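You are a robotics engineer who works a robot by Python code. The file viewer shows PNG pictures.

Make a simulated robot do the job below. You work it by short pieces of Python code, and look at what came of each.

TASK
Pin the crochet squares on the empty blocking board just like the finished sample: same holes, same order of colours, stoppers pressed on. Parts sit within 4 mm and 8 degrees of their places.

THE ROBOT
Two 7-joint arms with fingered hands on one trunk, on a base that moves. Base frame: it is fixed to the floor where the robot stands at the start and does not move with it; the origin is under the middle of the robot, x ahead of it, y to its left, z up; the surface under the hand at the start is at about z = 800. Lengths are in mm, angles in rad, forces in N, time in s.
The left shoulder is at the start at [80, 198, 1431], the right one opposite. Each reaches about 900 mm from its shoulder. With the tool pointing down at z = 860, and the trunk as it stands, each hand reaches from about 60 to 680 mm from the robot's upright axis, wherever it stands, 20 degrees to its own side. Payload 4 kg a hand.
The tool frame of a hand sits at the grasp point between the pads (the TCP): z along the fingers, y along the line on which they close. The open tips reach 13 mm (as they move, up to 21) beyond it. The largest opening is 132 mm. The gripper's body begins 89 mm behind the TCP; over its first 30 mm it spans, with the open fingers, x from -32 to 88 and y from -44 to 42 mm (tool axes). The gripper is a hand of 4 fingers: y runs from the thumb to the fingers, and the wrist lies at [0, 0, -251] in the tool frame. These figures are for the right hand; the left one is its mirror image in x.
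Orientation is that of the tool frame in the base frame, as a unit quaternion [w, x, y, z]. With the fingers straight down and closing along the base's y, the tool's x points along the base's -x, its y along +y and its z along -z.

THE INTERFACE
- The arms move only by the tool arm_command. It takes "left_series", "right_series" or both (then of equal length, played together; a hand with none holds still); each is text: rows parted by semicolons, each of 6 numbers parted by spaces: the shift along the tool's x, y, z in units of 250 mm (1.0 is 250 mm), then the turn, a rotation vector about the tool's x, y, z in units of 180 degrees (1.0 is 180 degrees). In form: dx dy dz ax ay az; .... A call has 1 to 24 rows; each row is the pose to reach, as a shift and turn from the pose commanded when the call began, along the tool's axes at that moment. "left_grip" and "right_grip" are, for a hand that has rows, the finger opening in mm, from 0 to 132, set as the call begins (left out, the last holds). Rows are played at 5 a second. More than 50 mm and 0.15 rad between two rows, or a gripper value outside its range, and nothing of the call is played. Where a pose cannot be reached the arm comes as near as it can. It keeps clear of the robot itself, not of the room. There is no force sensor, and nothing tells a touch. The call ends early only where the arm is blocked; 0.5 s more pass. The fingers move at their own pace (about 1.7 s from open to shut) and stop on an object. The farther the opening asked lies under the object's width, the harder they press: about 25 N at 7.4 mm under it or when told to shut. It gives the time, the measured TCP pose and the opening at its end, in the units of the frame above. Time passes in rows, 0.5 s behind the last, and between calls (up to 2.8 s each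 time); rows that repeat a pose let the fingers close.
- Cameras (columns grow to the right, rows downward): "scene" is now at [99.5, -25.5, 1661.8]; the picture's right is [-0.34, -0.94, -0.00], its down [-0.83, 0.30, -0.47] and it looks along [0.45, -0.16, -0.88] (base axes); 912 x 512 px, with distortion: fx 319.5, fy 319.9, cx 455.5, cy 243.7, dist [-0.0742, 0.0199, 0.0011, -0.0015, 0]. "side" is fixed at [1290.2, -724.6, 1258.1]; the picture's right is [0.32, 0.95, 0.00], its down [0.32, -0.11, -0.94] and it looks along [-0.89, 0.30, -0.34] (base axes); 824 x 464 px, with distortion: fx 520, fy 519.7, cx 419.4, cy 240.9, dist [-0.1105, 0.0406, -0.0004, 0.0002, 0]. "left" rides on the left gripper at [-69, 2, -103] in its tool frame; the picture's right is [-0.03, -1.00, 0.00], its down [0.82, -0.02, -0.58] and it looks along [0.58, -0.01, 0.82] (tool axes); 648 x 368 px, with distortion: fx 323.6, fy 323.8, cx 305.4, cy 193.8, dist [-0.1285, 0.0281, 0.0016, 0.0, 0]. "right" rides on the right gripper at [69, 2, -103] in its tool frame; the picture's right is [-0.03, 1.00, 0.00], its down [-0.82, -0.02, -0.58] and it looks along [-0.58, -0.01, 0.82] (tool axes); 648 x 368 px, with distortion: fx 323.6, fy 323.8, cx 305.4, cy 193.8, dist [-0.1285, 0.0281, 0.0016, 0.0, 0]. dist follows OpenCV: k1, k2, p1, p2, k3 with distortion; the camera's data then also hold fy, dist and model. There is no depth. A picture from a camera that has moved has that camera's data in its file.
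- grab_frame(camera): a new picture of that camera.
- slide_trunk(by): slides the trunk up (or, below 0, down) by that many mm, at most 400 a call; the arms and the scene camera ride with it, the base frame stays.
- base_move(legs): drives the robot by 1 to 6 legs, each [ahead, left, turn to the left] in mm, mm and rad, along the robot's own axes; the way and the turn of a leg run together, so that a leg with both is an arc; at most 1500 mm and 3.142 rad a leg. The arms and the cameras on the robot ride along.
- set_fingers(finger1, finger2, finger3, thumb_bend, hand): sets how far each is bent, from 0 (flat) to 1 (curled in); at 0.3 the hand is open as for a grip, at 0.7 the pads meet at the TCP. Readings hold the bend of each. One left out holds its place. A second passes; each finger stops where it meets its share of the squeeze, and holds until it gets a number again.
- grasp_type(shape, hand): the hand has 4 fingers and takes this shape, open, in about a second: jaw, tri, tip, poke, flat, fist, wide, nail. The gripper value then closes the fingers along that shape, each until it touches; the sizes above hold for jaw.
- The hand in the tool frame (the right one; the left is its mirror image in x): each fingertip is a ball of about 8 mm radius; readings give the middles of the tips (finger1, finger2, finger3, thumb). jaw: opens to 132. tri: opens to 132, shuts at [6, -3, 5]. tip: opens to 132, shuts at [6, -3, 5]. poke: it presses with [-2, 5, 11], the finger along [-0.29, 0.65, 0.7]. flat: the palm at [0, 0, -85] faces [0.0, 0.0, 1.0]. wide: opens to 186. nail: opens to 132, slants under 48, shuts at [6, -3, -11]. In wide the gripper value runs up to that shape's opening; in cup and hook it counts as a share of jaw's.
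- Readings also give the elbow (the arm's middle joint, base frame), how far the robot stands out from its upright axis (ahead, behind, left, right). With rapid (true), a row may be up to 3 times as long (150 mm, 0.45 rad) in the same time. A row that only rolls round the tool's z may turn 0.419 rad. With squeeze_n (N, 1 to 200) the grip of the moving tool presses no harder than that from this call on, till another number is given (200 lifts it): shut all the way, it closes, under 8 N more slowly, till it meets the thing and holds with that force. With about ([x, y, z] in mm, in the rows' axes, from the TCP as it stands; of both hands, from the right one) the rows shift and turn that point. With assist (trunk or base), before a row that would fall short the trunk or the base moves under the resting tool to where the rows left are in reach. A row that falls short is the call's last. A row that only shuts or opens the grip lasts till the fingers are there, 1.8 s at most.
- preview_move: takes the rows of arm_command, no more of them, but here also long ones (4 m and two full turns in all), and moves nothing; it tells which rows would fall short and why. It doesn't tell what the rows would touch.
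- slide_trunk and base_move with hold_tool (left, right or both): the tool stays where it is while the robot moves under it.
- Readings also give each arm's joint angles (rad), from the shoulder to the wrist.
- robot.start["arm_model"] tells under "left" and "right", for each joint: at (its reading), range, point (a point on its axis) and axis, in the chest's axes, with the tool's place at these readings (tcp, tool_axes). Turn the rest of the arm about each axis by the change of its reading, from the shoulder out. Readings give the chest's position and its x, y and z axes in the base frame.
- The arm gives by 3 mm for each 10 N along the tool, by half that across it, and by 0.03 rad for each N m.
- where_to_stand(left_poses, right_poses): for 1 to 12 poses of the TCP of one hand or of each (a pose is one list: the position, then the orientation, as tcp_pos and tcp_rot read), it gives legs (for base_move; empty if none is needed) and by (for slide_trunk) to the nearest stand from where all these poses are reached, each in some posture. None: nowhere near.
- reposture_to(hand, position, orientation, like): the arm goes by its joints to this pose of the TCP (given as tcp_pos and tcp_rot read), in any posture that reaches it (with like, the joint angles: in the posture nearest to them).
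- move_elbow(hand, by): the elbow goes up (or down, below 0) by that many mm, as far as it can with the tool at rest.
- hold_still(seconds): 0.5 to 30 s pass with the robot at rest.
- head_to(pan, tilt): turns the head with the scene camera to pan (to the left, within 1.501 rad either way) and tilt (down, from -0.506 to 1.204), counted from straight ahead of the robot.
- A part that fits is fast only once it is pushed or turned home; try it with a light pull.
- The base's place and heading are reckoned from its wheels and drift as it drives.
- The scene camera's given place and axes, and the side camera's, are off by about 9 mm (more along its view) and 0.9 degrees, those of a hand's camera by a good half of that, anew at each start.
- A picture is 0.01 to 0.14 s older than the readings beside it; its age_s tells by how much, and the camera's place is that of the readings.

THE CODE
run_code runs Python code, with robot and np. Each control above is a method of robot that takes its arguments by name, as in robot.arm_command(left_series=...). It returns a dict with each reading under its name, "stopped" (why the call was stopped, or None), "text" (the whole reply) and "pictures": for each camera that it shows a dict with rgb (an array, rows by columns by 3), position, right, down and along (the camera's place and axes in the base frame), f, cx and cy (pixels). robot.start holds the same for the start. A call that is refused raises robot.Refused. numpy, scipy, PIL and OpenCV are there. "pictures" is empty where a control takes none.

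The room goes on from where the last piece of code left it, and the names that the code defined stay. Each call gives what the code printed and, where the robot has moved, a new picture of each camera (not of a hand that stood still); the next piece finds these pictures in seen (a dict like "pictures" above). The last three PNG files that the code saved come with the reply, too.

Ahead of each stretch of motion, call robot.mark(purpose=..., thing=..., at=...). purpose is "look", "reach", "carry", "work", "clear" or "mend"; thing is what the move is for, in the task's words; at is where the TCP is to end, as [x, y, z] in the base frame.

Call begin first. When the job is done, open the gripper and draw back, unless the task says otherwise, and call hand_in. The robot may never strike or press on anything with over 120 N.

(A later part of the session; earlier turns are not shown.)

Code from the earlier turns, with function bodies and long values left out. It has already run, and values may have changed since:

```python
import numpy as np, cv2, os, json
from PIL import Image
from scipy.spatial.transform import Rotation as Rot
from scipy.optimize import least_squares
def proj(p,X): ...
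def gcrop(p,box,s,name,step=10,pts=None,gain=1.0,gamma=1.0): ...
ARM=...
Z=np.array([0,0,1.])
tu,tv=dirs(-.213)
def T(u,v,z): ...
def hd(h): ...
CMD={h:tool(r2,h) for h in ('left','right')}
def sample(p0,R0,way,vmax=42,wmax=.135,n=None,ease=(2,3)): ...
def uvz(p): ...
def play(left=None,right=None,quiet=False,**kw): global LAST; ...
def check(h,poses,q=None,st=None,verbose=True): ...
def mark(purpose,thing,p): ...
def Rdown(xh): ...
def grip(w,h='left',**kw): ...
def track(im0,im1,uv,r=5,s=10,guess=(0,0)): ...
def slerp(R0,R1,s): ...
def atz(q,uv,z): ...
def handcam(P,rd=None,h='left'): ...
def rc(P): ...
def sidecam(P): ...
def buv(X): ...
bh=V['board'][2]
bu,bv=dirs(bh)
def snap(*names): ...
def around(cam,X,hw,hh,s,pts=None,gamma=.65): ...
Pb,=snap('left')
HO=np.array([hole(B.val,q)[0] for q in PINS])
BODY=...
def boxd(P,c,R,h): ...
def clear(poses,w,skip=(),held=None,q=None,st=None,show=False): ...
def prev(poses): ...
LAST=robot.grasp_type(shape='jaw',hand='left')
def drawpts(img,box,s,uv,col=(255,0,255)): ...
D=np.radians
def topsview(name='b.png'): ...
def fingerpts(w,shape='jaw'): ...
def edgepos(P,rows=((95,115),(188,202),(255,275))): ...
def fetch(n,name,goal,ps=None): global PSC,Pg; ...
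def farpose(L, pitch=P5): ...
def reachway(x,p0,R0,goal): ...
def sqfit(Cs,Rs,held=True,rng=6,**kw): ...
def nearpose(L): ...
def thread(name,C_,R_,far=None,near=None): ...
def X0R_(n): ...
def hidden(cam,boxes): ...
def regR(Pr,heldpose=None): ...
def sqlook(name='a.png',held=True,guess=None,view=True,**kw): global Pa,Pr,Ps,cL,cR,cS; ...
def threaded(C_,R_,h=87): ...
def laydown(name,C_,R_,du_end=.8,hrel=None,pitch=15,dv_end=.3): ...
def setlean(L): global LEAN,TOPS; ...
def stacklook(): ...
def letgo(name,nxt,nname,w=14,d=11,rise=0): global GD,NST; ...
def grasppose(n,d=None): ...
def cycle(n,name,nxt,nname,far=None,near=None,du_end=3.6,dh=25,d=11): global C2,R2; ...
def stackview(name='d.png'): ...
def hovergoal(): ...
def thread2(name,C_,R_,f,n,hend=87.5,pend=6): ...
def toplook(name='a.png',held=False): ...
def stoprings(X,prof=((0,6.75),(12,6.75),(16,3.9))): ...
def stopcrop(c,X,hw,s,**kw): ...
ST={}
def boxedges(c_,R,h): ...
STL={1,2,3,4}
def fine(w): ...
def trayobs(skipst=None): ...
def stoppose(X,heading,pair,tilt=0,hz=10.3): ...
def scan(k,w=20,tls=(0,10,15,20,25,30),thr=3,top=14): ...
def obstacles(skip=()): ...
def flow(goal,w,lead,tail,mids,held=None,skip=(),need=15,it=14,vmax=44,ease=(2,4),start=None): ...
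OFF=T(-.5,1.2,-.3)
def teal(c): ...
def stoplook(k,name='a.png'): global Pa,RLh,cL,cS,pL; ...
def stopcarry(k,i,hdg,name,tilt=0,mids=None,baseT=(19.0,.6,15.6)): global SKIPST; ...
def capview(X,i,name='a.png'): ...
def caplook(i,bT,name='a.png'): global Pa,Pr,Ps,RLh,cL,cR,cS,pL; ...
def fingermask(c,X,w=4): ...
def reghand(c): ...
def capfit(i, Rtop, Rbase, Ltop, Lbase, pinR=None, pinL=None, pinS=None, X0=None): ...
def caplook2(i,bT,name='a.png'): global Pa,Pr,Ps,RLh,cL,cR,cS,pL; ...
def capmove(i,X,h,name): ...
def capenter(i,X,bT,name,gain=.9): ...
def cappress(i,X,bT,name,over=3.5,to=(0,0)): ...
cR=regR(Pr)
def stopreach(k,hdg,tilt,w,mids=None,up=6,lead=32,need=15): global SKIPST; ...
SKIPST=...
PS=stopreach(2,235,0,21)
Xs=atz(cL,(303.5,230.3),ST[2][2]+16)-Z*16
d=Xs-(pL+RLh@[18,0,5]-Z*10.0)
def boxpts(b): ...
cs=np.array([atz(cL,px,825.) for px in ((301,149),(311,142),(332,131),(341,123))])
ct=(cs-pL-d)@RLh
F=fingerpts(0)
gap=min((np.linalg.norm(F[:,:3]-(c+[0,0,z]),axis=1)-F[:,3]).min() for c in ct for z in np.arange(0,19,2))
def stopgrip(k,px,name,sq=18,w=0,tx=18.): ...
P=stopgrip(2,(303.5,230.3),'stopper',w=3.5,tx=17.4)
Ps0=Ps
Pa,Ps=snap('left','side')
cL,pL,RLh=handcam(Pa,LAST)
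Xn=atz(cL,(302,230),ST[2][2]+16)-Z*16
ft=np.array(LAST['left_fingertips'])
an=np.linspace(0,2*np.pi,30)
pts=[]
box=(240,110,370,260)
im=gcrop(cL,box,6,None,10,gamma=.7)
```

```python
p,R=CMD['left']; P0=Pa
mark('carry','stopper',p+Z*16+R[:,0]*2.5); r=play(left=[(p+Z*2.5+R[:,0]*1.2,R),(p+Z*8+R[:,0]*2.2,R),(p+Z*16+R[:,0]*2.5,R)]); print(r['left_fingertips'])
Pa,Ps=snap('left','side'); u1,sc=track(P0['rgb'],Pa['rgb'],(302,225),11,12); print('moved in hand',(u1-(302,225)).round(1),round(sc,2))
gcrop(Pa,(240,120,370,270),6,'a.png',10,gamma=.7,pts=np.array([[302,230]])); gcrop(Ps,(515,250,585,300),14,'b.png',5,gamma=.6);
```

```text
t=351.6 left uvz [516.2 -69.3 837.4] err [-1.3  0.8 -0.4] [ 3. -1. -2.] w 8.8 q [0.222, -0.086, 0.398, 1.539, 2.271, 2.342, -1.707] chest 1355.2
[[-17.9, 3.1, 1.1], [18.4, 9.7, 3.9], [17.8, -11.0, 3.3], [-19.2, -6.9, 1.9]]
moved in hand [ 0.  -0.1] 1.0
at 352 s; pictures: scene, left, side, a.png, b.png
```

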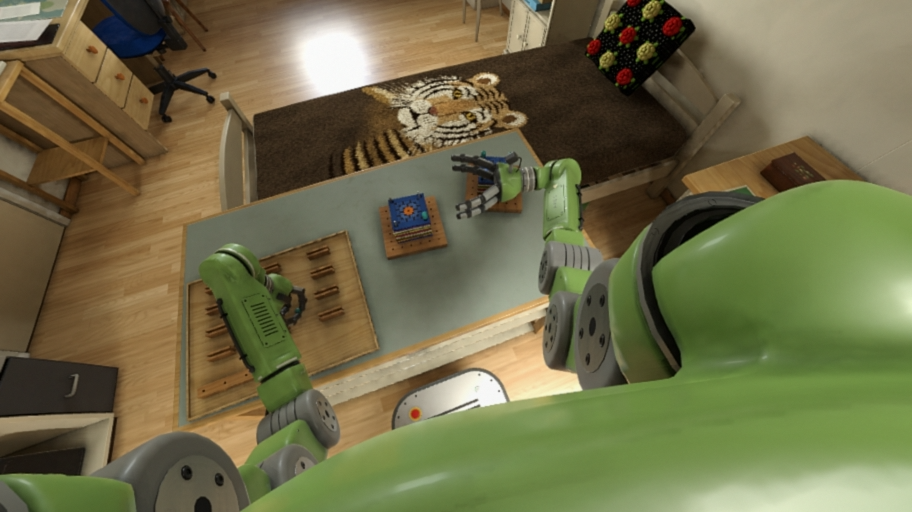

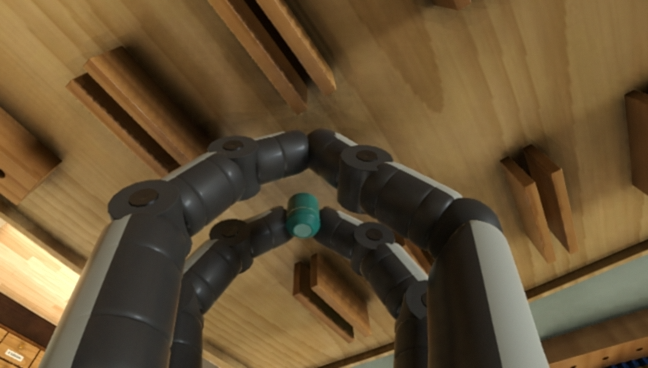

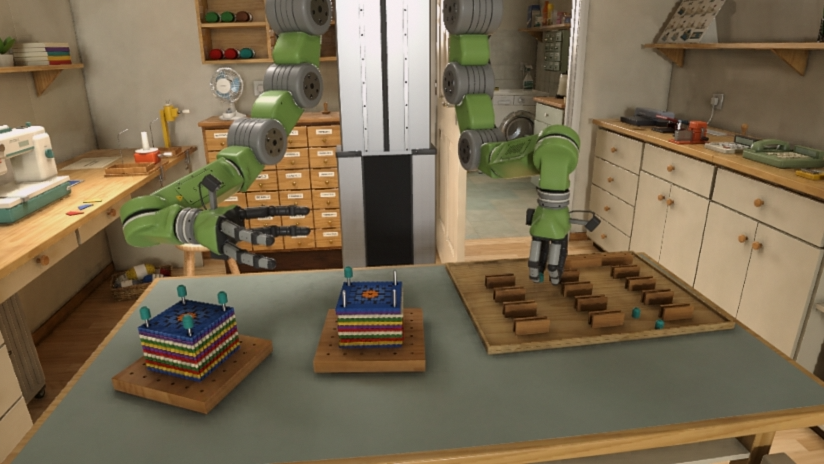

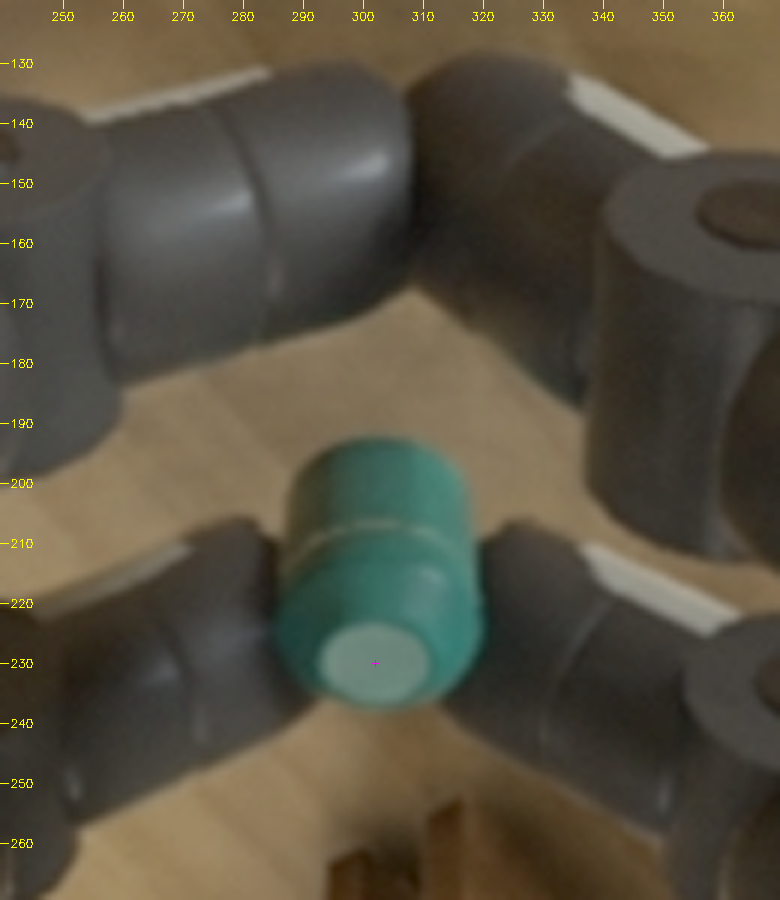

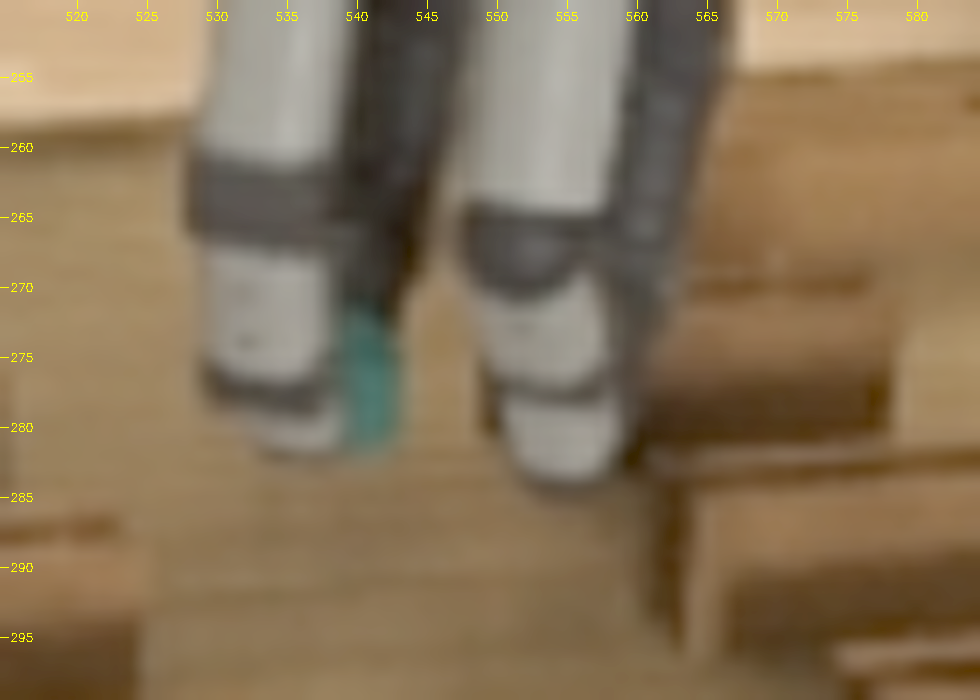

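```python
def stopcarry(k,i,hdg,name,tilt=0,mids=None,baseT=(19.0,.6,15.6),lead=45,go=True):
    global SKIPST,PS
    R=Rdown(D(hdg)+bh)@Rot.from_rotvec([0,-D(tilt),0]).as_matrix(); bT=np.array([baseT[0],baseT[1],5])+CMD['left'][1].T@(-Z*(baseT[2]-5))
    tgt=HO[i]+LEAN[i]@np.array([bu,bv])+Z*101.5; goal=(tgt-R@bT-OFF,R); p0=CMD['left'][0]; STL.discard(k); SKIPST=None
    held=np.array([np.r_[bT+CMD['left'][1].T@Z*z,7.] for z in (7,11)])
    mids=mids or [(p0*.6+goal[0]*.4+Z*(915-(p0*.6+goal[0]*.4)[2]),.4),(p0*.15+goal[0]*.85+Z*(958-(p0*.15+goal[0]*.85)[2]),.9)]
    PS=ps=flow(goal,4,Z*lead,Z*14,mids,held=held,ease=(3,4),vmax=40,need=17); o=clear(ps,4,held=held,show=not go)
    if not prev(ps): return None
    if go: mark('carry',name,goal[0]); play(left=ps)
    return bT
bT=stopcarry(2,1,270,'stopper to near left pin',baseT=(17.3,-.2,16.0),lead=28,go=False)
```

```text
cost 9.2
0 [519. -74. 849.] t_hold11 16.4 e 0.0 dq 0.06 [ 0.21 -0.08  0.43  1.53  2.23  2.4  -1.73]
1 [526. -91. 863.] t_hold01 27.9 e 0.0 dq 0.07 [ 0.16 -0.08  0.46  1.54  2.18  2.47 -1.69]
2 [ 539. -123.  875.] t_hold01 33.7 e 0.0 dq 0.11 [ 0.07 -0.05  0.46  1.52  2.14  2.53 -1.58]
3 [ 552. -155.  881.] t_hold01 40.4 e 0.0 dq 0.14 [-0.01  0.    0.45  1.5   2.11  2.55 -1.44]
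4 [ 565. -188.  888.] t_hold01 50.5 e 0.0 dq 0.14 [-0.09  0.06  0.42  1.47  2.1   2.57 -1.3 ]
5 [ 577. -221.  895.] t_hold02 61.6 e 0.0 dq 0.14 [-0.16  0.13  0.4   1.44  2.09  2.58 -1.16]
6 [ 589. -254.  904.] t_rightrim 75.4 e 0.0 dq 0.13 [-0.23  0.21  0.37  1.39  2.08  2.59 -1.03]
7 [ 599. -286.  915.] stack 55.1 e 0.0 dq 0.11 [-0.29  0.28  0.35  1.35  2.07  2.61 -0.92]
8 [ 609. -318.  929.] pin14 28.6 e 0.0 dq 0.08 [-0.35  0.36  0.33  1.29  2.07  2.61 -0.85]
9 [ 618. -341.  940.] pin14 15.1 e 0.0 dq 0.07 [-0.39  0.43  0.31  1.24  2.07  2.61 -0.8 ]
10 [ 624. -357.  944.] pin14 12.8 e 0.0 dq 0.06 [-0.41  0.49  0.27  1.2   2.09  2.58 -0.75]
11 [ 626. -362.  938.] pin14 6.8 e 0.0 dq 0.05 [-0.42  0.51  0.24  1.19  2.13  2.54 -0.7 ]
rows 12 ik 0.0 dq 0.14 [((np.float64(6.8), 11), 'pin14'), ((np.float64(16.4), 0), 't_hold11'), ((np.float64(27.9), 1), 't_hold01'), ((np.float64(29.8), 11), 'stack')]
at 352 s; pictures: scene, side
```

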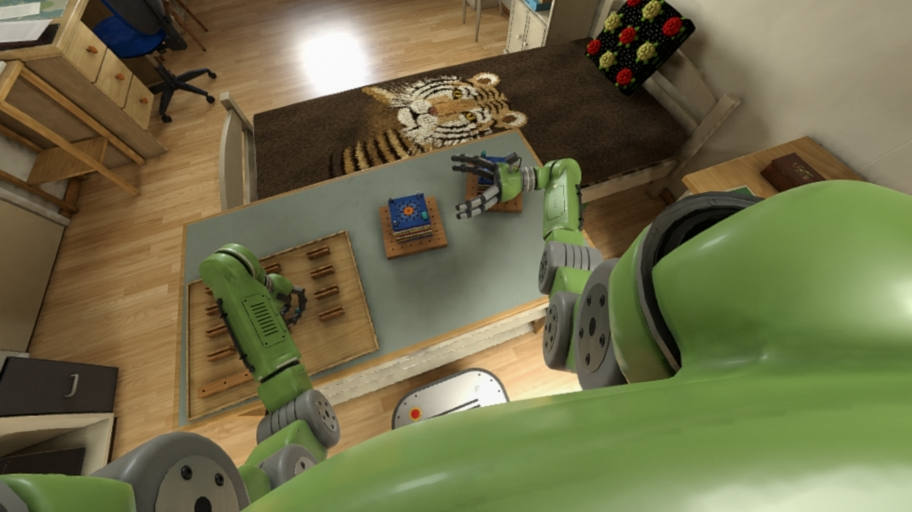

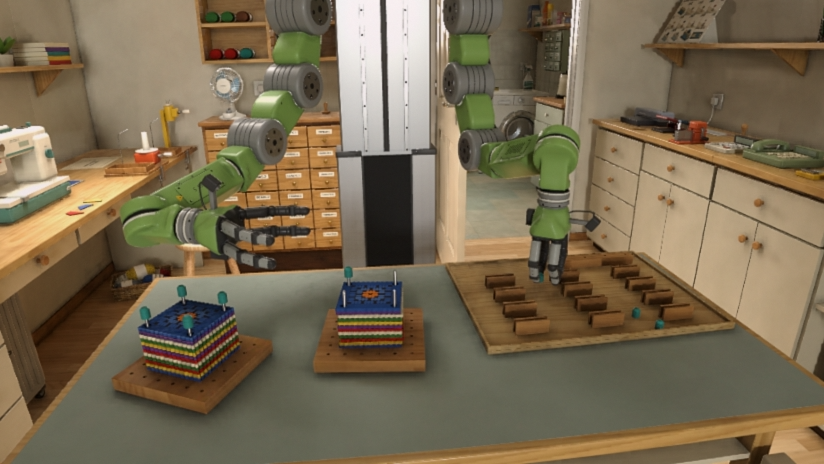

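```python
mark('carry','stopper to near left pin',PS[-1][0]); play(left=PS); X=caplook(1,bT)
tp=HO[1]+LEAN[1]@np.array([bu,bv])+Z*95
Image.fromarray(np.hstack([around(cR,tp+Z*6,18,26,17,gamma=.6),around(cL,tp+Z*8,34,49,9,gamma=.65)[:884]if False else cv2.copyMakeBorder(around(cL,tp+Z*8,34,49,9,gamma=.65),0,2,0,0,cv2.BORDER_CONSTANT)])).save('b.png')
```

```text
t=355.2 left uvz [ 625.3 -361.2  937.6] err [-0.5  0.8 -0.4] [-1. -1. -2.] w 2.7 q [-0.414, 0.48, 0.279, 1.194, 2.122, 2.543, -0.71] chest 1355.1
reg n 10 rms 0.0775 d [ 0.5 -0.1 -0.1] [-0.3 -1.1  0. ]
nominal base [ -0.6   0.9 101.9]
at 355 s; pictures: scene, left, side, a.png, b.png
```

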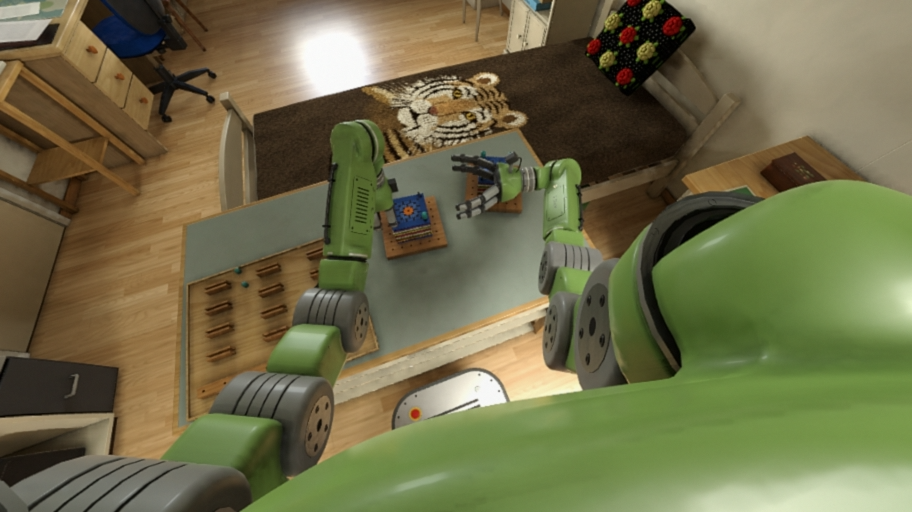

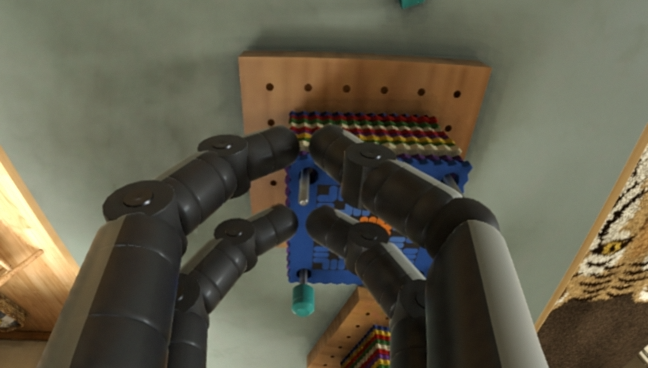

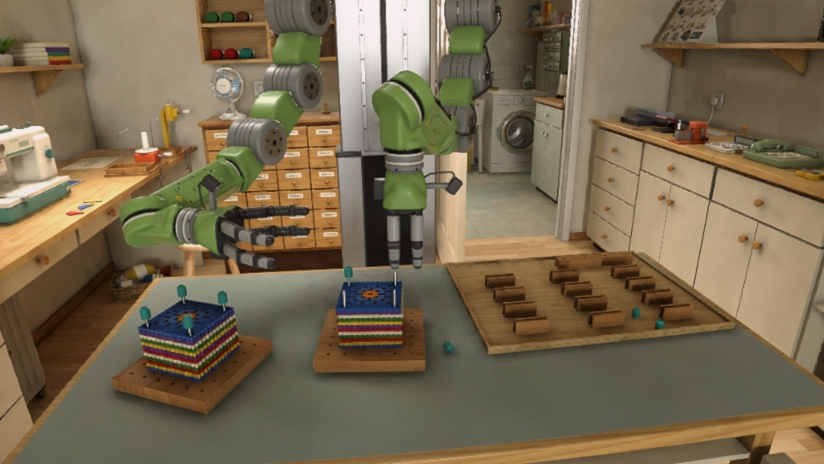

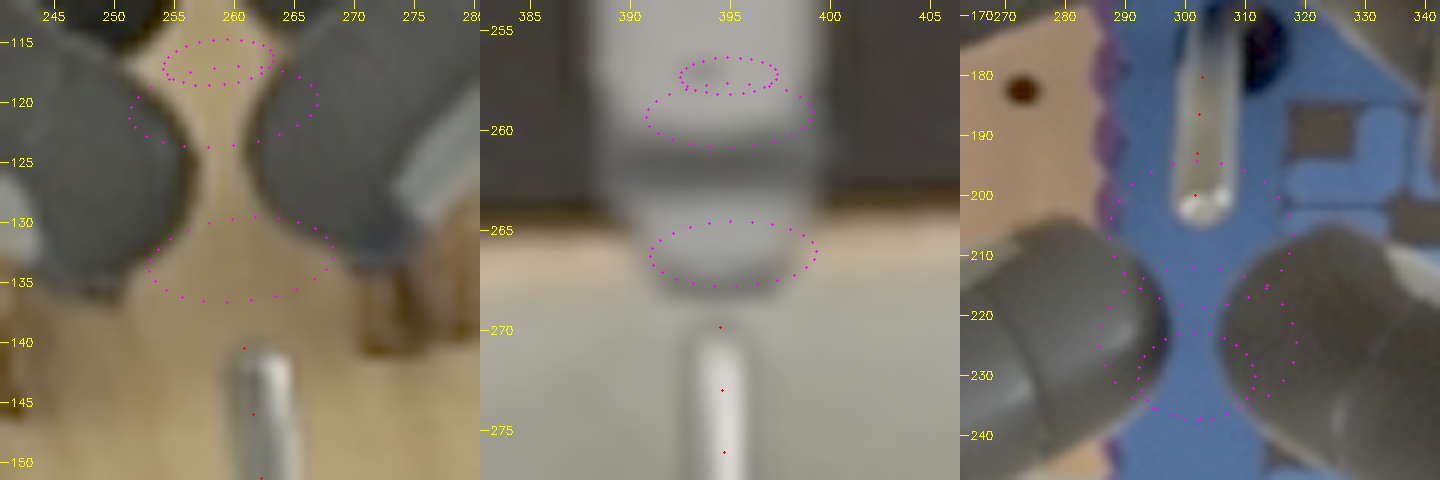

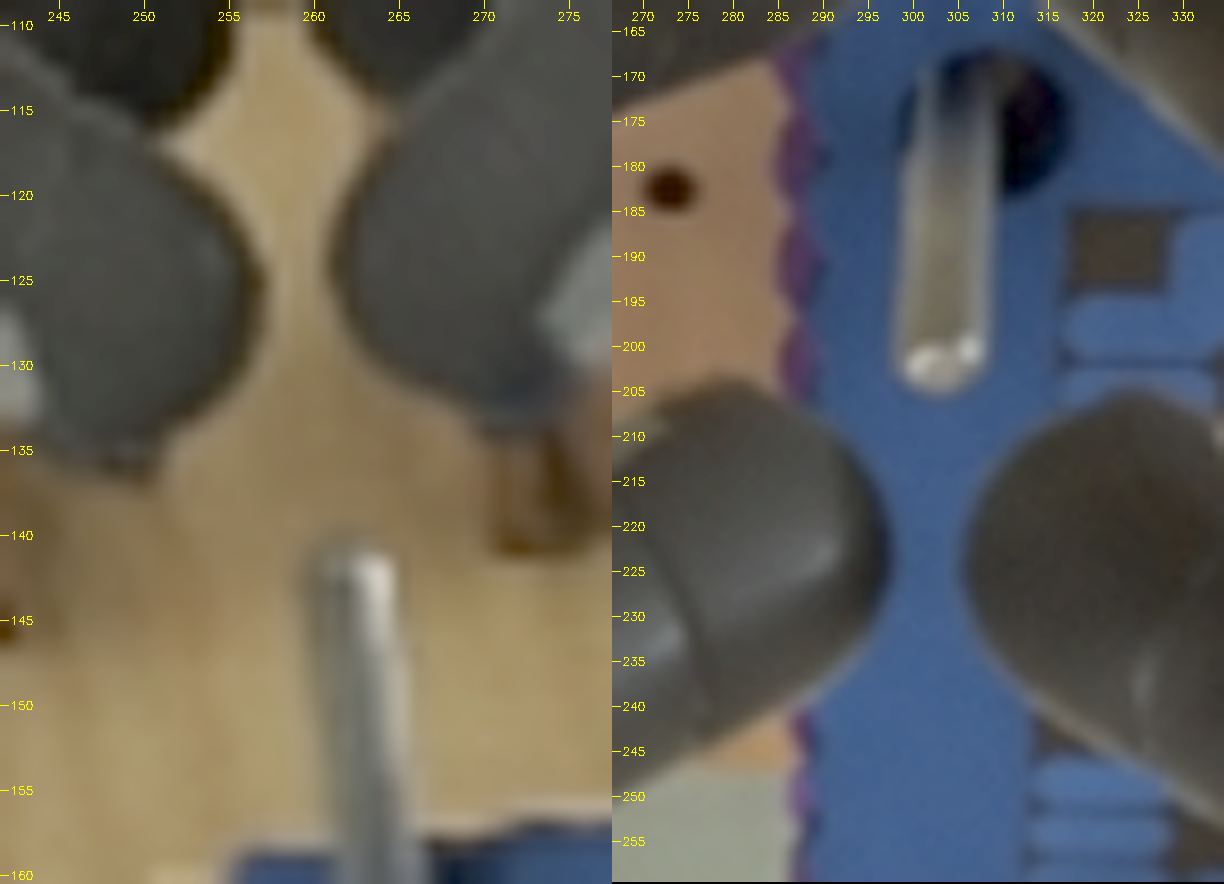

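```python
Pa,Pr,Ps,Pc=snap('left','right','side','scene'); cS=sidecam(Ps); cR=regR(Pr); cL=reghand(handcam(Pa,LAST)[0])
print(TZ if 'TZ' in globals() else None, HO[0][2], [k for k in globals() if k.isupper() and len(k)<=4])
Xf=atz(cS,(448.5,347.5),800+6.75); print(uvz(Xf), buv(Xf))
fr=[snap('side')[0]['rgb'].astype(float) for _ in range(6)]; avS=dict(cS); avS['rgb']=np.mean(fr,0).round().astype(np.uint8)
print('R',proj(cR,Xf),'L',proj(cL,Xf),'C',proj(Pc,Xf) if 'dist' in Pc else None)
Image.fromarray(np.hstack([around(avS,Xf,14,14,22,gamma=.7),cv2.resize(gcrop(cL,(385,0,441,56),11,None,10,gamma=.7),(616,616))])).save('a.png')
Image.fromarray(Pr['rgb']).resize((1296,736),Image.BICUBIC).save('b.png')
```

```text
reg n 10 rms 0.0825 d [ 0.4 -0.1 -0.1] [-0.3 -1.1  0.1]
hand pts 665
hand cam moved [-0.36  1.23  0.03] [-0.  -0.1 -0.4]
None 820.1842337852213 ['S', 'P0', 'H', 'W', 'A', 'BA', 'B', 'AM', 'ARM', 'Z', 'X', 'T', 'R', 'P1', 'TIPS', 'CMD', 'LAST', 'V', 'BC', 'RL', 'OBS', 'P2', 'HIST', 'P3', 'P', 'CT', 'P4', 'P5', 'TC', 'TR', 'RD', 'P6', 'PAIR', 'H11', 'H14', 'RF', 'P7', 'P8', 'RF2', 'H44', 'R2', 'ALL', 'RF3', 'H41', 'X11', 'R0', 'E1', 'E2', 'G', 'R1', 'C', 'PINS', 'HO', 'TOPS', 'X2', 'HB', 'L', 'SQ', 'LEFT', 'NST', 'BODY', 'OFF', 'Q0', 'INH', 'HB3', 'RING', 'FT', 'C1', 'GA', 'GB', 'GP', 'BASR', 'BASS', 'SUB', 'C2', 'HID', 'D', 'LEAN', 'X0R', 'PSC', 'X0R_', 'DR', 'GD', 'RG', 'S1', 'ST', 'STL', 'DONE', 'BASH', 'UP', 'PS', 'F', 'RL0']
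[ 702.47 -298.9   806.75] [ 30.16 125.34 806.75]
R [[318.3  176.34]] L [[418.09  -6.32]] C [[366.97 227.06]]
at 355 s; pictures: a.png, b.png
```

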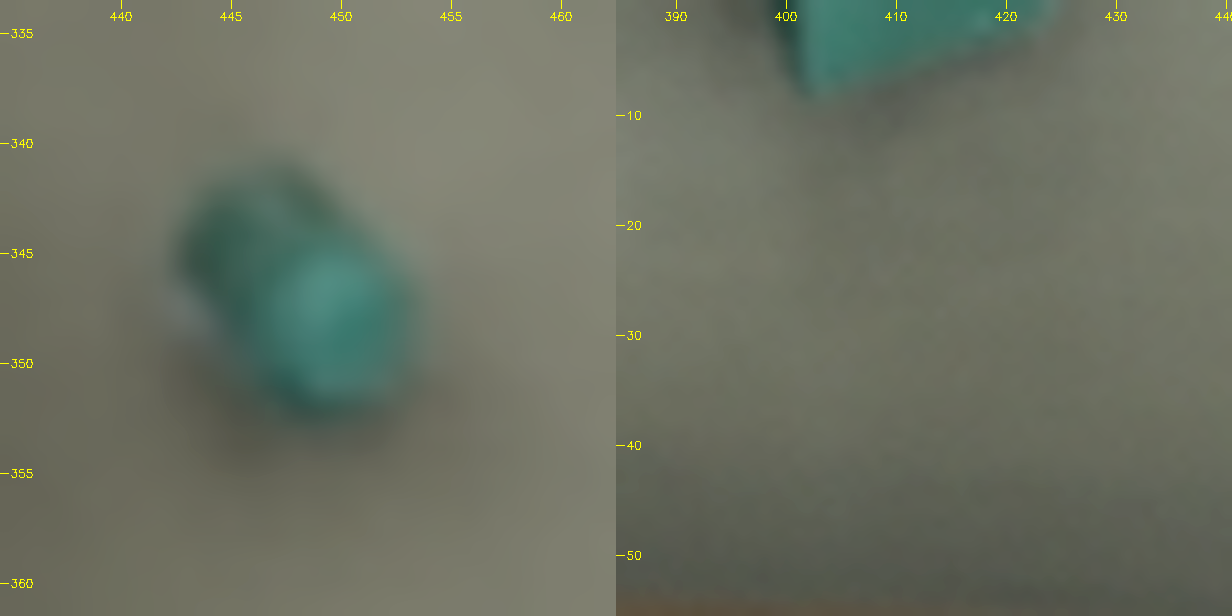

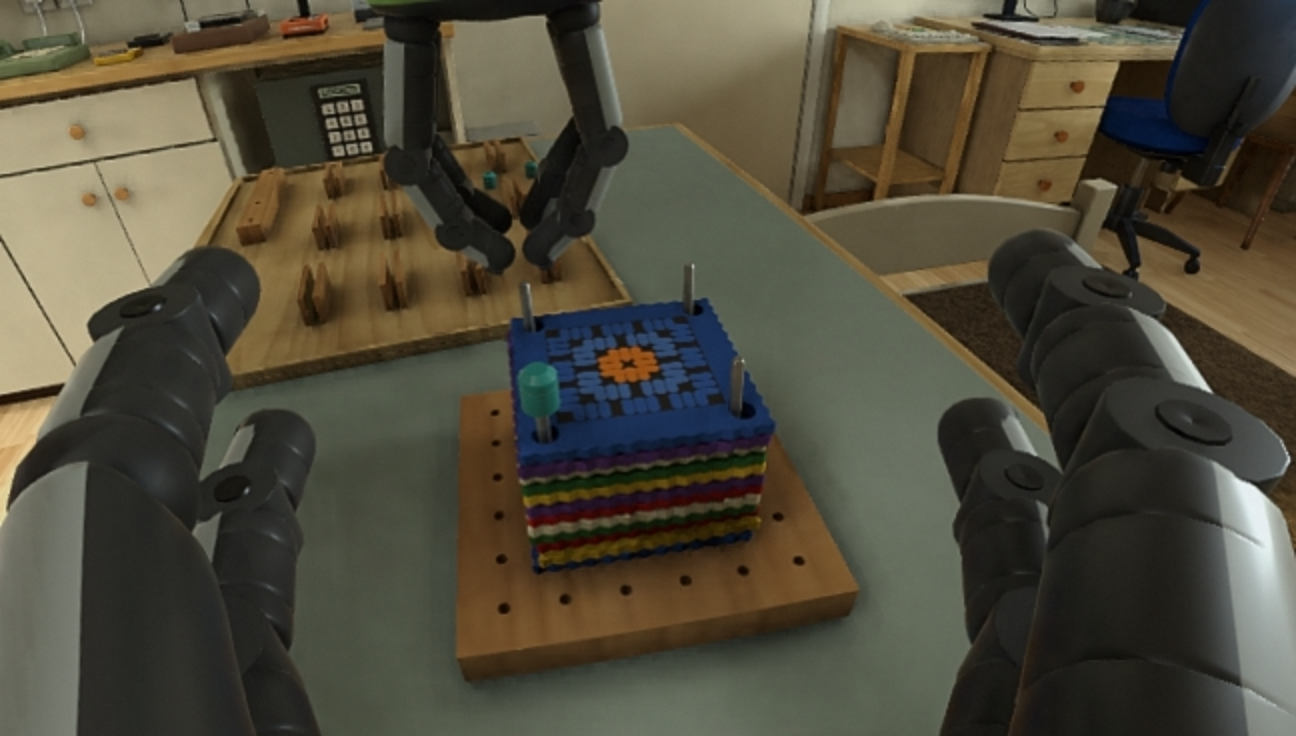

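```python
PROF=((0,6.75),(12.5,6.75),(16.3,4.0)); ANG=np.linspace(0,2*np.pi,28,endpoint=False)
def capmesh(Xb,ax):
    ax=ax/np.linalg.norm(ax); e1=np.cross(ax,[.3,.5,.81]); e1/=np.linalg.norm(e1); e2=np.cross(ax,e1); c=np.outer(np.cos(ANG),e1)+np.outer(np.sin(ANG),e2)
    return np.vstack([Xb+ax*h+c*r_ for h,r_ in PROF])
def hullsd(uv,pix):
    H_=cv2.convexHull(uv.astype(np.float32),returnPoints=False).ravel(); V=uv[H_]; E=np.roll(V,-1,0)-V; N=np.c_[E[:,1],-E[:,0]]; N/=np.linalg.norm(N,axis=1)[:,None]+1e-9
    if (N*(V-V.mean(0))).sum()<0: N=-N
    return (pix@N.T-(V*N).sum(1)).max(1)
def tealm(c):
    im=c['rgb'].astype(np.float32); return ((im[...,1]+im[...,2])/2-im[...,0])
def silfit(cams,model,x0,prior,occ=None,blur=.9):
    dat=[]; M=capmesh(*model(x0))
    for k,c in enumerate(cams):
        uv=proj(c,M); m=np.ptp(uv,axis=0).max()*.45+3; Hh,Ww=c['rgb'].shape[:2]; lo=np.maximum(uv.min(0)-m,0).astype(int); hi=np.minimum(uv.max(0)+m,[Ww-1,Hh-1]).astype(int)
        gx,gy=np.meshgrid(np.arange(lo[0],hi[0]+1),np.arange(lo[1],hi[1]+1)); pix=np.c_[gx.ravel(),gy.ravel()].astype(float)
        im=c['rgb'].astype(np.float32); t=(((im[...,1]+im[...,2])/2-im[...,0])/(im.sum(2)/3+15))[gy.ravel(),gx.ravel()]
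        bg=np.median(t[t<np.percentile(t,50)]); fg=np.median(t[t>bg+.6*(t.max()-bg)]); t=np.clip((t-bg)/(fg-bg)*1.15-.075,0,1)
        keep=np.ones(len(t),bool) if occ is None else (occ(c,pix)|(t>.8)); dat.append((c,pix[keep],t[keep]))
    def f(x):
        M=capmesh(*model(x)); return np.concatenate([(1/(1+np.exp(np.clip(hullsd(proj(c,M),pix)/blur*1.7,-30,30)))-t) for c,pix,t in dat]+[(x-x0)/np.array(prior)*.5])
    s=least_squares(f,np.array(x0,float),diff_step=None,x_scale=np.array(prior),jac='3-point'); print('cost',round(s.cost,1)); return s.x
def capdraw(c,Xb,ax,hw,s,gamma=.65):
    u=proj(c,Xb+ax*8)[0].round().astype(int); Hh,Ww=c['rgb'].shape[:2]; x0=int(np.clip(u[0]-hw,0,Ww-2*hw)); y0=int(np.clip(u[1]-hw,0,Hh-2*hw)); box=(x0,y0,x0+2*hw,y0+2*hw)
    im=gcrop(c,box,s,None,5 if hw<30 else 10,gamma=gamma); drawpts(im,box,s,proj(c,capmesh(Xb,ax))); return im
lying=lambda x:(T(x[0],x[1],x[3]+6.75)-hd(x[2]-.213)*8,hd(x[2]-.213))
xl=silfit([avS,cL],lying,np.array([701,-299,.3,800.]),[8,8,.6,.3]); xl=silfit([avS,cL],lying,xl,[8,8,.6,.3]); print(xl.round(2),np.degrees(xl[2]))
Image.fromarray(np.hstack([capdraw(avS,*lying(xl),14,20),capdraw(cL,*lying(xl),28,10)])).save('a.png')
Image.fromarray(Pb['rgb']).save('b.png')
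for tilt in (0,10,-10):
    ax=lying(xl)[1]; Rk=Rdown(xl[2]-.213+np.pi)@Rot.from_rotvec([0,-D(tilt),0]).as_matrix(); pk=lying(xl)[0]+ax*8.5+Z*.8-Rk@[18,0,5]
    print(tilt,uvz(pk).round(1)); check('left',sample(*CMD['left'],[(pk+Z*120,Rk),(pk,Rk)])[::3]+[(pk,Rk)])
print(ARM['left']['rg'])
```

```text
cost 3.3
cost 2.0
[ 699.37 -298.77    0.24  798.79] 13.701267508783554
0 [ 717.3 -294.4  811.3]
[ 631. -358.  938.] e 0.0 dq0.04 [-0.41  0.51  0.26  1.16  2.15  2.51 -0.75] el [ 357. -241. 1114.] wr [ 631. -358. 1189.]
[ 659. -337.  931.] e 0.1 dq0.34 [-0.35  0.59  0.23  1.05  2.25  2.38 -1.09] el [ 375. -234. 1127.] wr [ 659. -337. 1182.]
[ 687. -317.  912.] e 0.1 dq0.31 [-0.3   0.68  0.16  0.91  2.37  2.2  -1.4 ] el [ 394. -227. 1141.] wr [ 687. -317. 1164.]
[ 714. -297.  851.] e 0.0 dq0.44 [-0.25  0.92 -0.07  0.6   2.6   1.76 -1.59] el [ 424. -223. 1171.] wr [ 714. -296. 1102.]
[ 717. -294.  811.] e 8.0 dq0.44 [-0.25  1.23 -0.29  0.18  2.78  1.31 -1.45] el [ 455. -229. 1231.] wr [ 707. -292. 1067.]
10 [ 716.2 -294.7  814.4]
[ 631. -358.  938.] e 0.0 dq0.04 [-0.41  0.51  0.26  1.16  2.14  2.51 -0.75] el [ 355. -242. 1114.] wr [ 629. -360. 1189.]
[ 659. -337.  932.] e 0.0 dq0.32 [-0.38  0.54  0.25  1.1   2.2   2.36 -1.07] el [ 365. -237. 1120.] wr [ 645. -347. 1183.]
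[ 686. -317.  914.] e 0.0 dq0.29 [-0.34  0.57  0.21  1.04  2.3   2.17 -1.36] el [ 371. -230. 1121.] wr [ 658. -330. 1164.]
[ 713. -297.  854.] e 0.0 dq0.37 [-0.29  0.65  0.07  0.91  2.49  1.79 -1.56] el [ 378. -221. 1119.] wr [ 672. -308. 1102.]
[ 716. -295.  814.] e 0.0 dq0.20 [-0.29  0.72 -0.02  0.79  2.58  1.6  -1.51] el [ 385. -221. 1123.] wr [ 674. -305. 1062.]
-10 [ 717.9 -294.2  808.1]
[ 631. -358.  937.] e 0.0 dq0.05 [-0.4   0.52  0.26  1.15  2.16  2.51 -0.76] el [ 358. -241. 1115.] wr [ 632. -356. 1189.]
[ 659. -337.  929.] e 0.0 dq0.36 [-0.33  0.63  0.21  0.99  2.29  2.39 -1.11] el [ 384. -231. 1135.] wr [ 673. -327. 1180.]
[ 687. -317.  910.] e 0.0 dq0.31 [-0.27  0.83  0.08  0.75  2.45  2.19 -1.42] el [ 418. -225. 1167.] wr [ 714. -304. 1160.]
[ 715. -296.  848.] e28.7 dq0.58 [-0.22  1.28 -0.28  0.22  2.76  1.61 -1.56] el [ 463. -221. 1246.] wr [ 730. -280. 1106.]
[ 718. -294.  808.] e46.4 dq0.07 [-0.22  1.22 -0.27  0.22  2.79  1.53 -1.57] el [ 457. -219. 1230.] wr [ 717. -275. 1076.]
[[-1.87  1.87]
 [-1.15  2.16]
 [-0.45  1.66]
 [ 0.03  2.57]
 [-2.86  2.86]
 [-2.86  2.86]
 [-3.    3.  ]]
at 355 s; pictures: a.png, b.png
```

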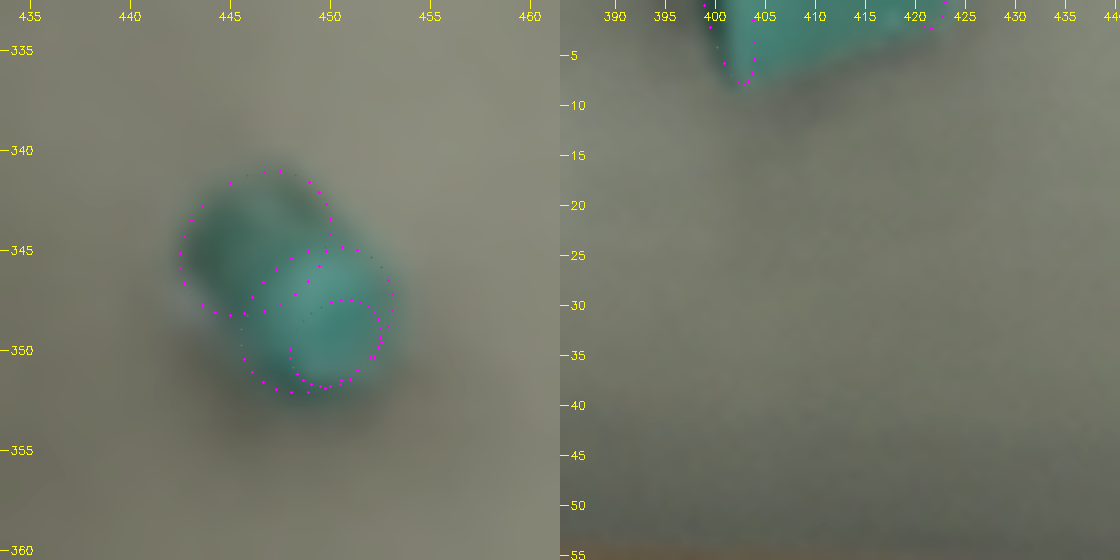

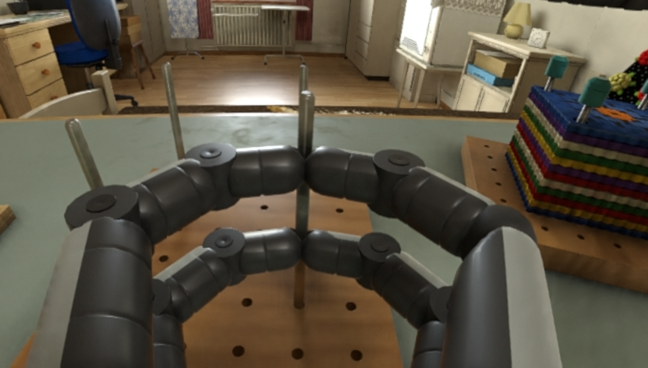

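```python
TABZ=800.2
xl[3]=800.0
def liepose(xl,tilt=10,along=8.0,up=1.0):
    Xb,ax=lying(xl); Rk=Rdown(xl[2]-.213+np.pi)@Rot.from_rotvec([0,-D(tilt),0]).as_matrix(); return Xb+ax*along+Z*up-Rk@[18,0,5],Rk
xl=silfit([avS,cL],lying,np.r_[xl[:3],800.],[8,8,.6,.03]); print(xl.round(2))
pk,Rk=liepose(xl); p0,R0=CMD['left']
SKIPST=None; goal=(pk+Z*13-OFF,Rk)
PS=flow(goal,23,Z*4+tv*10,Z*70,[(T(670,-305,940),.45),(T(708,-285,905),.9)],ease=(2,4),vmax=40,need=18); o=clear(PS,23,show=True); print(prev(PS))
ob=obstacles()
for w in (23,0):
    S=np.vstack([fingerpts(w),BODY]); P=S[:,:3]@Rk.T+pk; print(w,sorted([(round((boxd(P,*b)-S[:,3]).min(),1),k) for k,b in ob.items()])[:5])
# placing pose
axT=Rk.T@lying(xl)[1]; print('axis in tool',axT.round(3))
def uprightR(axT,hdg):
    y=np.cross(Z,hd(hdg))*np.sign((Rk[:,1]@np.cross(Z,hd(xl[2]-.213)))); yT=np.array([0,1.,0]); yT=yT-axT*(yT@axT); yT/=np.linalg.norm(yT)
    return np.c_[Z,y,np.cross(Z,y)]@np.c_[axT,yT,np.cross(axT,yT)].T
for hh in (-30,-15,0,15):
    Rp=uprightR(axT,bh+D(hh)); pp=HO[1]+Z*93-Rp@[18,0,5]; print(hh,uvz(pp).round(0),uvz(Rp[:,2]).round(2),uvz(Rp[:,0]).round(2))
    ps=sample(pk,Rk,[(pk+Z*150,Rk),(pp+Z*40,Rp),(pp,Rp)]); o=check('left',ps,q=o[-1][2] if hh==-30 else qk,verbose=False) if False else check('left',ps,q=check('left',PS,verbose=False)[-1][2],verbose=False); print('  ik',round(max(x[0] for x in o),1),round(max(x[1] for x in o),2),o[-1][2])
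    S=np.vstack([fingerpts(8),BODY]); P=S[:,:3]@Rp.T+pp; print('  ',sorted([(round((boxd(P,*b)-S[:,3]).min(),1),k) for k,b in ob.items()])[:5])
```

```text
cost 4.4
[ 699.18 -298.7     0.24  799.99]
cost 10.3
0 [ 633. -349.  939.] pin14 14.2 e 0.0 dq 0.06 [-0.39  0.5   0.27  1.17  2.13  2.52 -0.77]
1 [ 649. -335.  934.] pin14 20.8 e 0.0 dq 0.11 [-0.37  0.53  0.25  1.13  2.17  2.44 -0.88]
2 [ 665. -324.  927.] pin44 25.9 e 0.0 dq 0.1 [-0.34  0.57  0.22  1.08  2.23  2.35 -0.97]
3 [ 685. -314.  911.] pin44 23.4 e 0.0 dq 0.15 [-0.32  0.64  0.15  1.01  2.31  2.19 -1.03]
4 [ 695. -310.  903.] pin44 23.3 e 0.0 dq 0.09 [-0.31  0.66  0.13  0.98  2.35  2.11 -1.12]
5 [ 700. -307.  900.] pin44 23.7 e 0.0 dq 0.12 [-0.31  0.66  0.13  0.97  2.36  2.07 -1.23]
6 [ 705. -304.  899.] pin44 24.6 e 0.0 dq 0.12 [-0.31  0.65  0.13  0.97  2.37  2.04 -1.36]
7 [ 709. -301.  897.] pin44 24.8 e 0.0 dq 0.12 [-0.3   0.64  0.14  0.98  2.39  2.01 -1.48]
8 [ 713. -298.  884.] pin44 21.1 e 0.0 dq 0.1 [-0.29  0.64  0.12  0.96  2.43  1.93 -1.57]
9 [ 715. -296.  858.] stack 16.4 e 0.0 dq 0.12 [-0.29  0.65  0.07  0.92  2.49  1.8  -1.59]
10 [ 716. -296.  839.] t_farrim 10.9 e 0.0 dq 0.09 [-0.29  0.68  0.03  0.87  2.53  1.71 -1.57]
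11 [ 716. -296.  829.] t_farrim 4.4 e 0.0 dq 0.05 [-0.29  0.69  0.01  0.85  2.55  1.67 -1.54]
rows 12 ik 0.0 dq 0.15 [((np.float64(4.4), 11), 't_farrim'), ((np.float64(9.1), 11), 'board'), ((np.float64(12.6), 11), 'table'), ((np.float64(14.2), 0), 'pin14')]
True
23 [(np.float64(-0.7), 'table'), (np.float64(0.2), 't_farrim'), (np.float64(0.8), 'board'), (np.float64(17.4), 'stack'), (np.float64(17.5), 't_rightrim')]
0 [(np.float64(-0.7), 'table'), (np.float64(2.2), 't_farrim'), (np.float64(10.0), 'board'), (np.float64(25.9), 'stack'), (np.float64(26.2), 't_rightrim')]
axis in tool [-0.98  0.    0.17]
-30 [ 618. -373.  930.] [ 0.8  -0.58  0.17] [ 0.14 -0.1  -0.98]
  ik 29.3 1.44 [-0.28  0.05 -0.32  1.51  2.68 -0.7  -0.77]
   [(np.float64(-2.9), 'pin14'), (np.float64(11.8), 'stack'), (np.float64(30.4), 't_rightrim'), (np.float64(44.5), 'table'), (np.float64(44.8), 'cap0')]
-15 [ 617. -375.  930.] [ 0.92 -0.35  0.17] [ 0.16 -0.06 -0.98]
  ik 0.1 0.98 [-0.52  0.01 -0.28  1.51  0.16  0.6   1.12]
   [(np.float64(-1.8), 'pin14'), (np.float64(11.3), 'stack'), (np.float64(37.2), 'cap0'), (np.float64(40.1), 't_rightrim'), (np.float64(43.4), 'pin11')]
0 [ 617. -377.  930.] [ 0.98 -0.1   0.17] [ 0.17 -0.02 -0.98]
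  ik 0.1 0.39 [-0.74  0.05 -0.21  1.4   0.71  0.93  0.42]
   [(np.float64(-1.4), 'pin14'), (np.float64(9.0), 'stack'), (np.float64(29.5), 'cap0'), (np.float64(36.2), 'pin11'), (np.float64(44.5), 'table')]
15 [ 617. -379.  930.] [0.97 0.16 0.17] [ 0.17  0.03 -0.98]
  ik 0.1 0.25 [-0.88  0.19 -0.16  1.2   0.82  1.35  0.1 ]
   [(np.float64(-1.8), 'pin14'), (np.float64(7.6), 'stack'), (np.float64(18.3), 'cap0'), (np.float64(25.2), 'pin11'), (np.float64(44.5), 'table')]
at 355 s; pictures: scene, side
```

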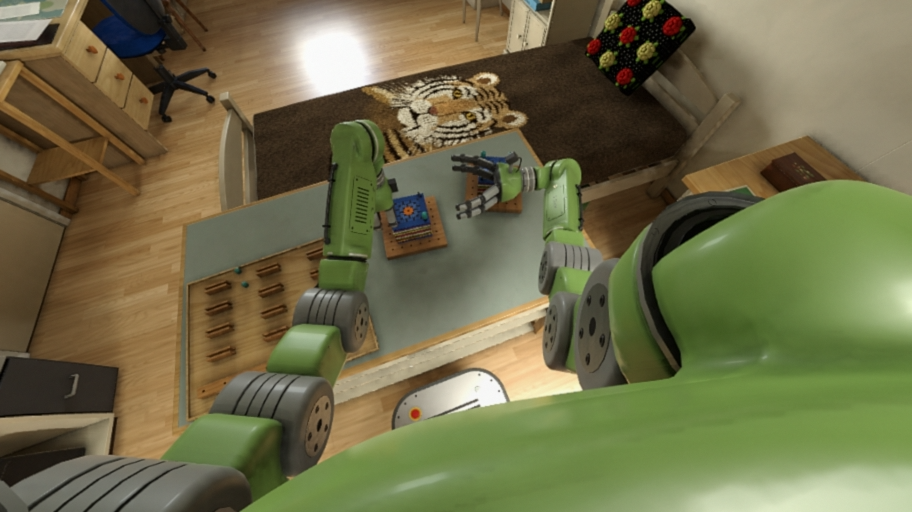

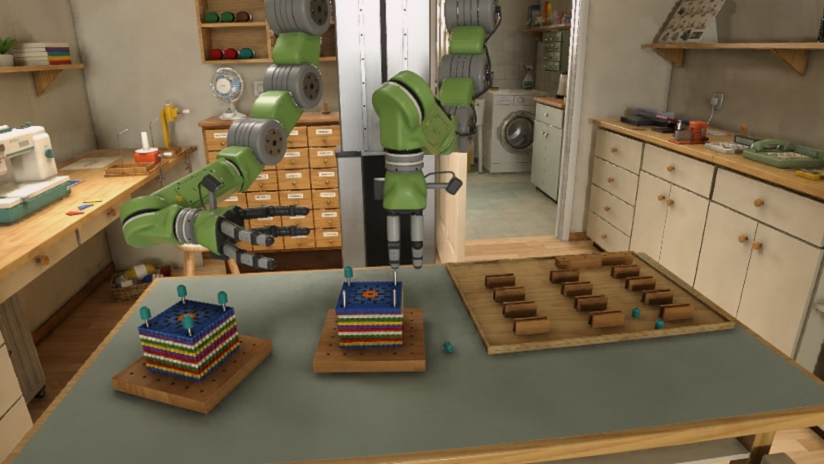

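```python
_trayobs=trayobs
def trayobs(skipst=None):
    ob=_trayobs(skipst); c,Rb,h=ob['farrim']; ob['farrim']=(c+Rb[:,1]*45,Rb,np.array([2.7,355,8.])); return ob
ST[2]=lying(xl)[0]
PS=sample(*CMD['left'],[(T(634,-346,942),slerp(R0,Rk,.08)),(T(675,-312,930),slerp(R0,Rk,.5)),(T(708,-296,898),slerp(R0,Rk,.9)),(goal[0]+Z*35,Rk),goal],vmax=38,wmax=.14,ease=(2,4))
clear(PS,20,show=True)
if prev(PS):
    mark('mend','dropped stopper',goal[0]); r=play(left=PS,left_grip=20); print(r['left_fingertips'])
    Pa,Ps=snap('left','side'); cL,pL,RLh=handcam(Pa,LAST); cS=sidecam(Ps)
    Image.fromarray(np.hstack([capdraw(cS,*lying(xl),14,20),capdraw(cL,*lying(xl),40,7)])).save('a.png')
```

```text
0 [ 631. -353.  939.] pin14 13.5 e 0.0 dq 0.07 [-0.4   0.5   0.28  1.17  2.13  2.52 -0.78]
1 [ 642. -340.  939.] pin14 18.9 e 0.0 dq 0.13 [-0.38  0.51  0.28  1.14  2.14  2.48 -0.91]
2 [ 653. -330.  936.] pin14 29.2 e 0.0 dq 0.12 [-0.36  0.52  0.27  1.12  2.17  2.42 -1.02]
3 [ 664. -322.  933.] pin44 31.7 e 0.0 dq 0.11 [-0.35  0.53  0.26  1.1   2.2   2.36 -1.13]
4 [ 674. -314.  928.] pin44 29.8 e 0.0 dq 0.1 [-0.33  0.55  0.25  1.08  2.23  2.29 -1.24]
5 [ 684. -308.  921.] pin44 29.1 e 0.0 dq 0.1 [-0.32  0.56  0.23  1.06  2.27  2.22 -1.34]
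6 [ 693. -303.  913.] pin44 29.4 e 0.0 dq 0.1 [-0.31  0.57  0.21  1.04  2.32  2.14 -1.43]
7 [ 702. -299.  902.] pin44 28.7 e 0.0 dq 0.09 [-0.3   0.59  0.19  1.01  2.36  2.05 -1.53]
8 [ 711. -296.  884.] pin44 23.8 e 0.0 dq 0.12 [-0.29  0.61  0.14  0.97  2.43  1.93 -1.61]
9 [ 715. -296.  857.] stack 17.5 e 0.0 dq 0.14 [-0.29  0.64  0.08  0.91  2.49  1.8  -1.6 ]
10 [ 716. -296.  838.] board 16.9 e 0.0 dq 0.09 [-0.29  0.67  0.04  0.86  2.53  1.71 -1.56]
11 [ 716. -296.  829.] board 9.6 e 0.0 dq 0.04 [-0.29  0.69  0.02  0.84  2.55  1.67 -1.54]
rows 12 ik 0.0 dq 0.14 [((np.float64(9.6), 11), 'board'), ((np.float64(12.6), 11), 'table'), ((np.float64(13.5), 0), 'pin14'), ((np.float64(17.2), 10), 'stack')]
t=358.2 left uvz [ 716.5 -294.6  828.9] err [ 0.4  1.3 -0.2] [ 0.  0. -4.] w 19.6 q [-0.286, 0.658, 0.051, 0.843, 2.546, 1.677, -1.553] chest 1355.1
[[-18.0, 17.9, 5.6], [17.7, 17.9, 5.1], [17.7, -18.0, 4.9], [-18.4, -17.2, 4.7]]
at 358 s; pictures: scene, left, side, a.png
```

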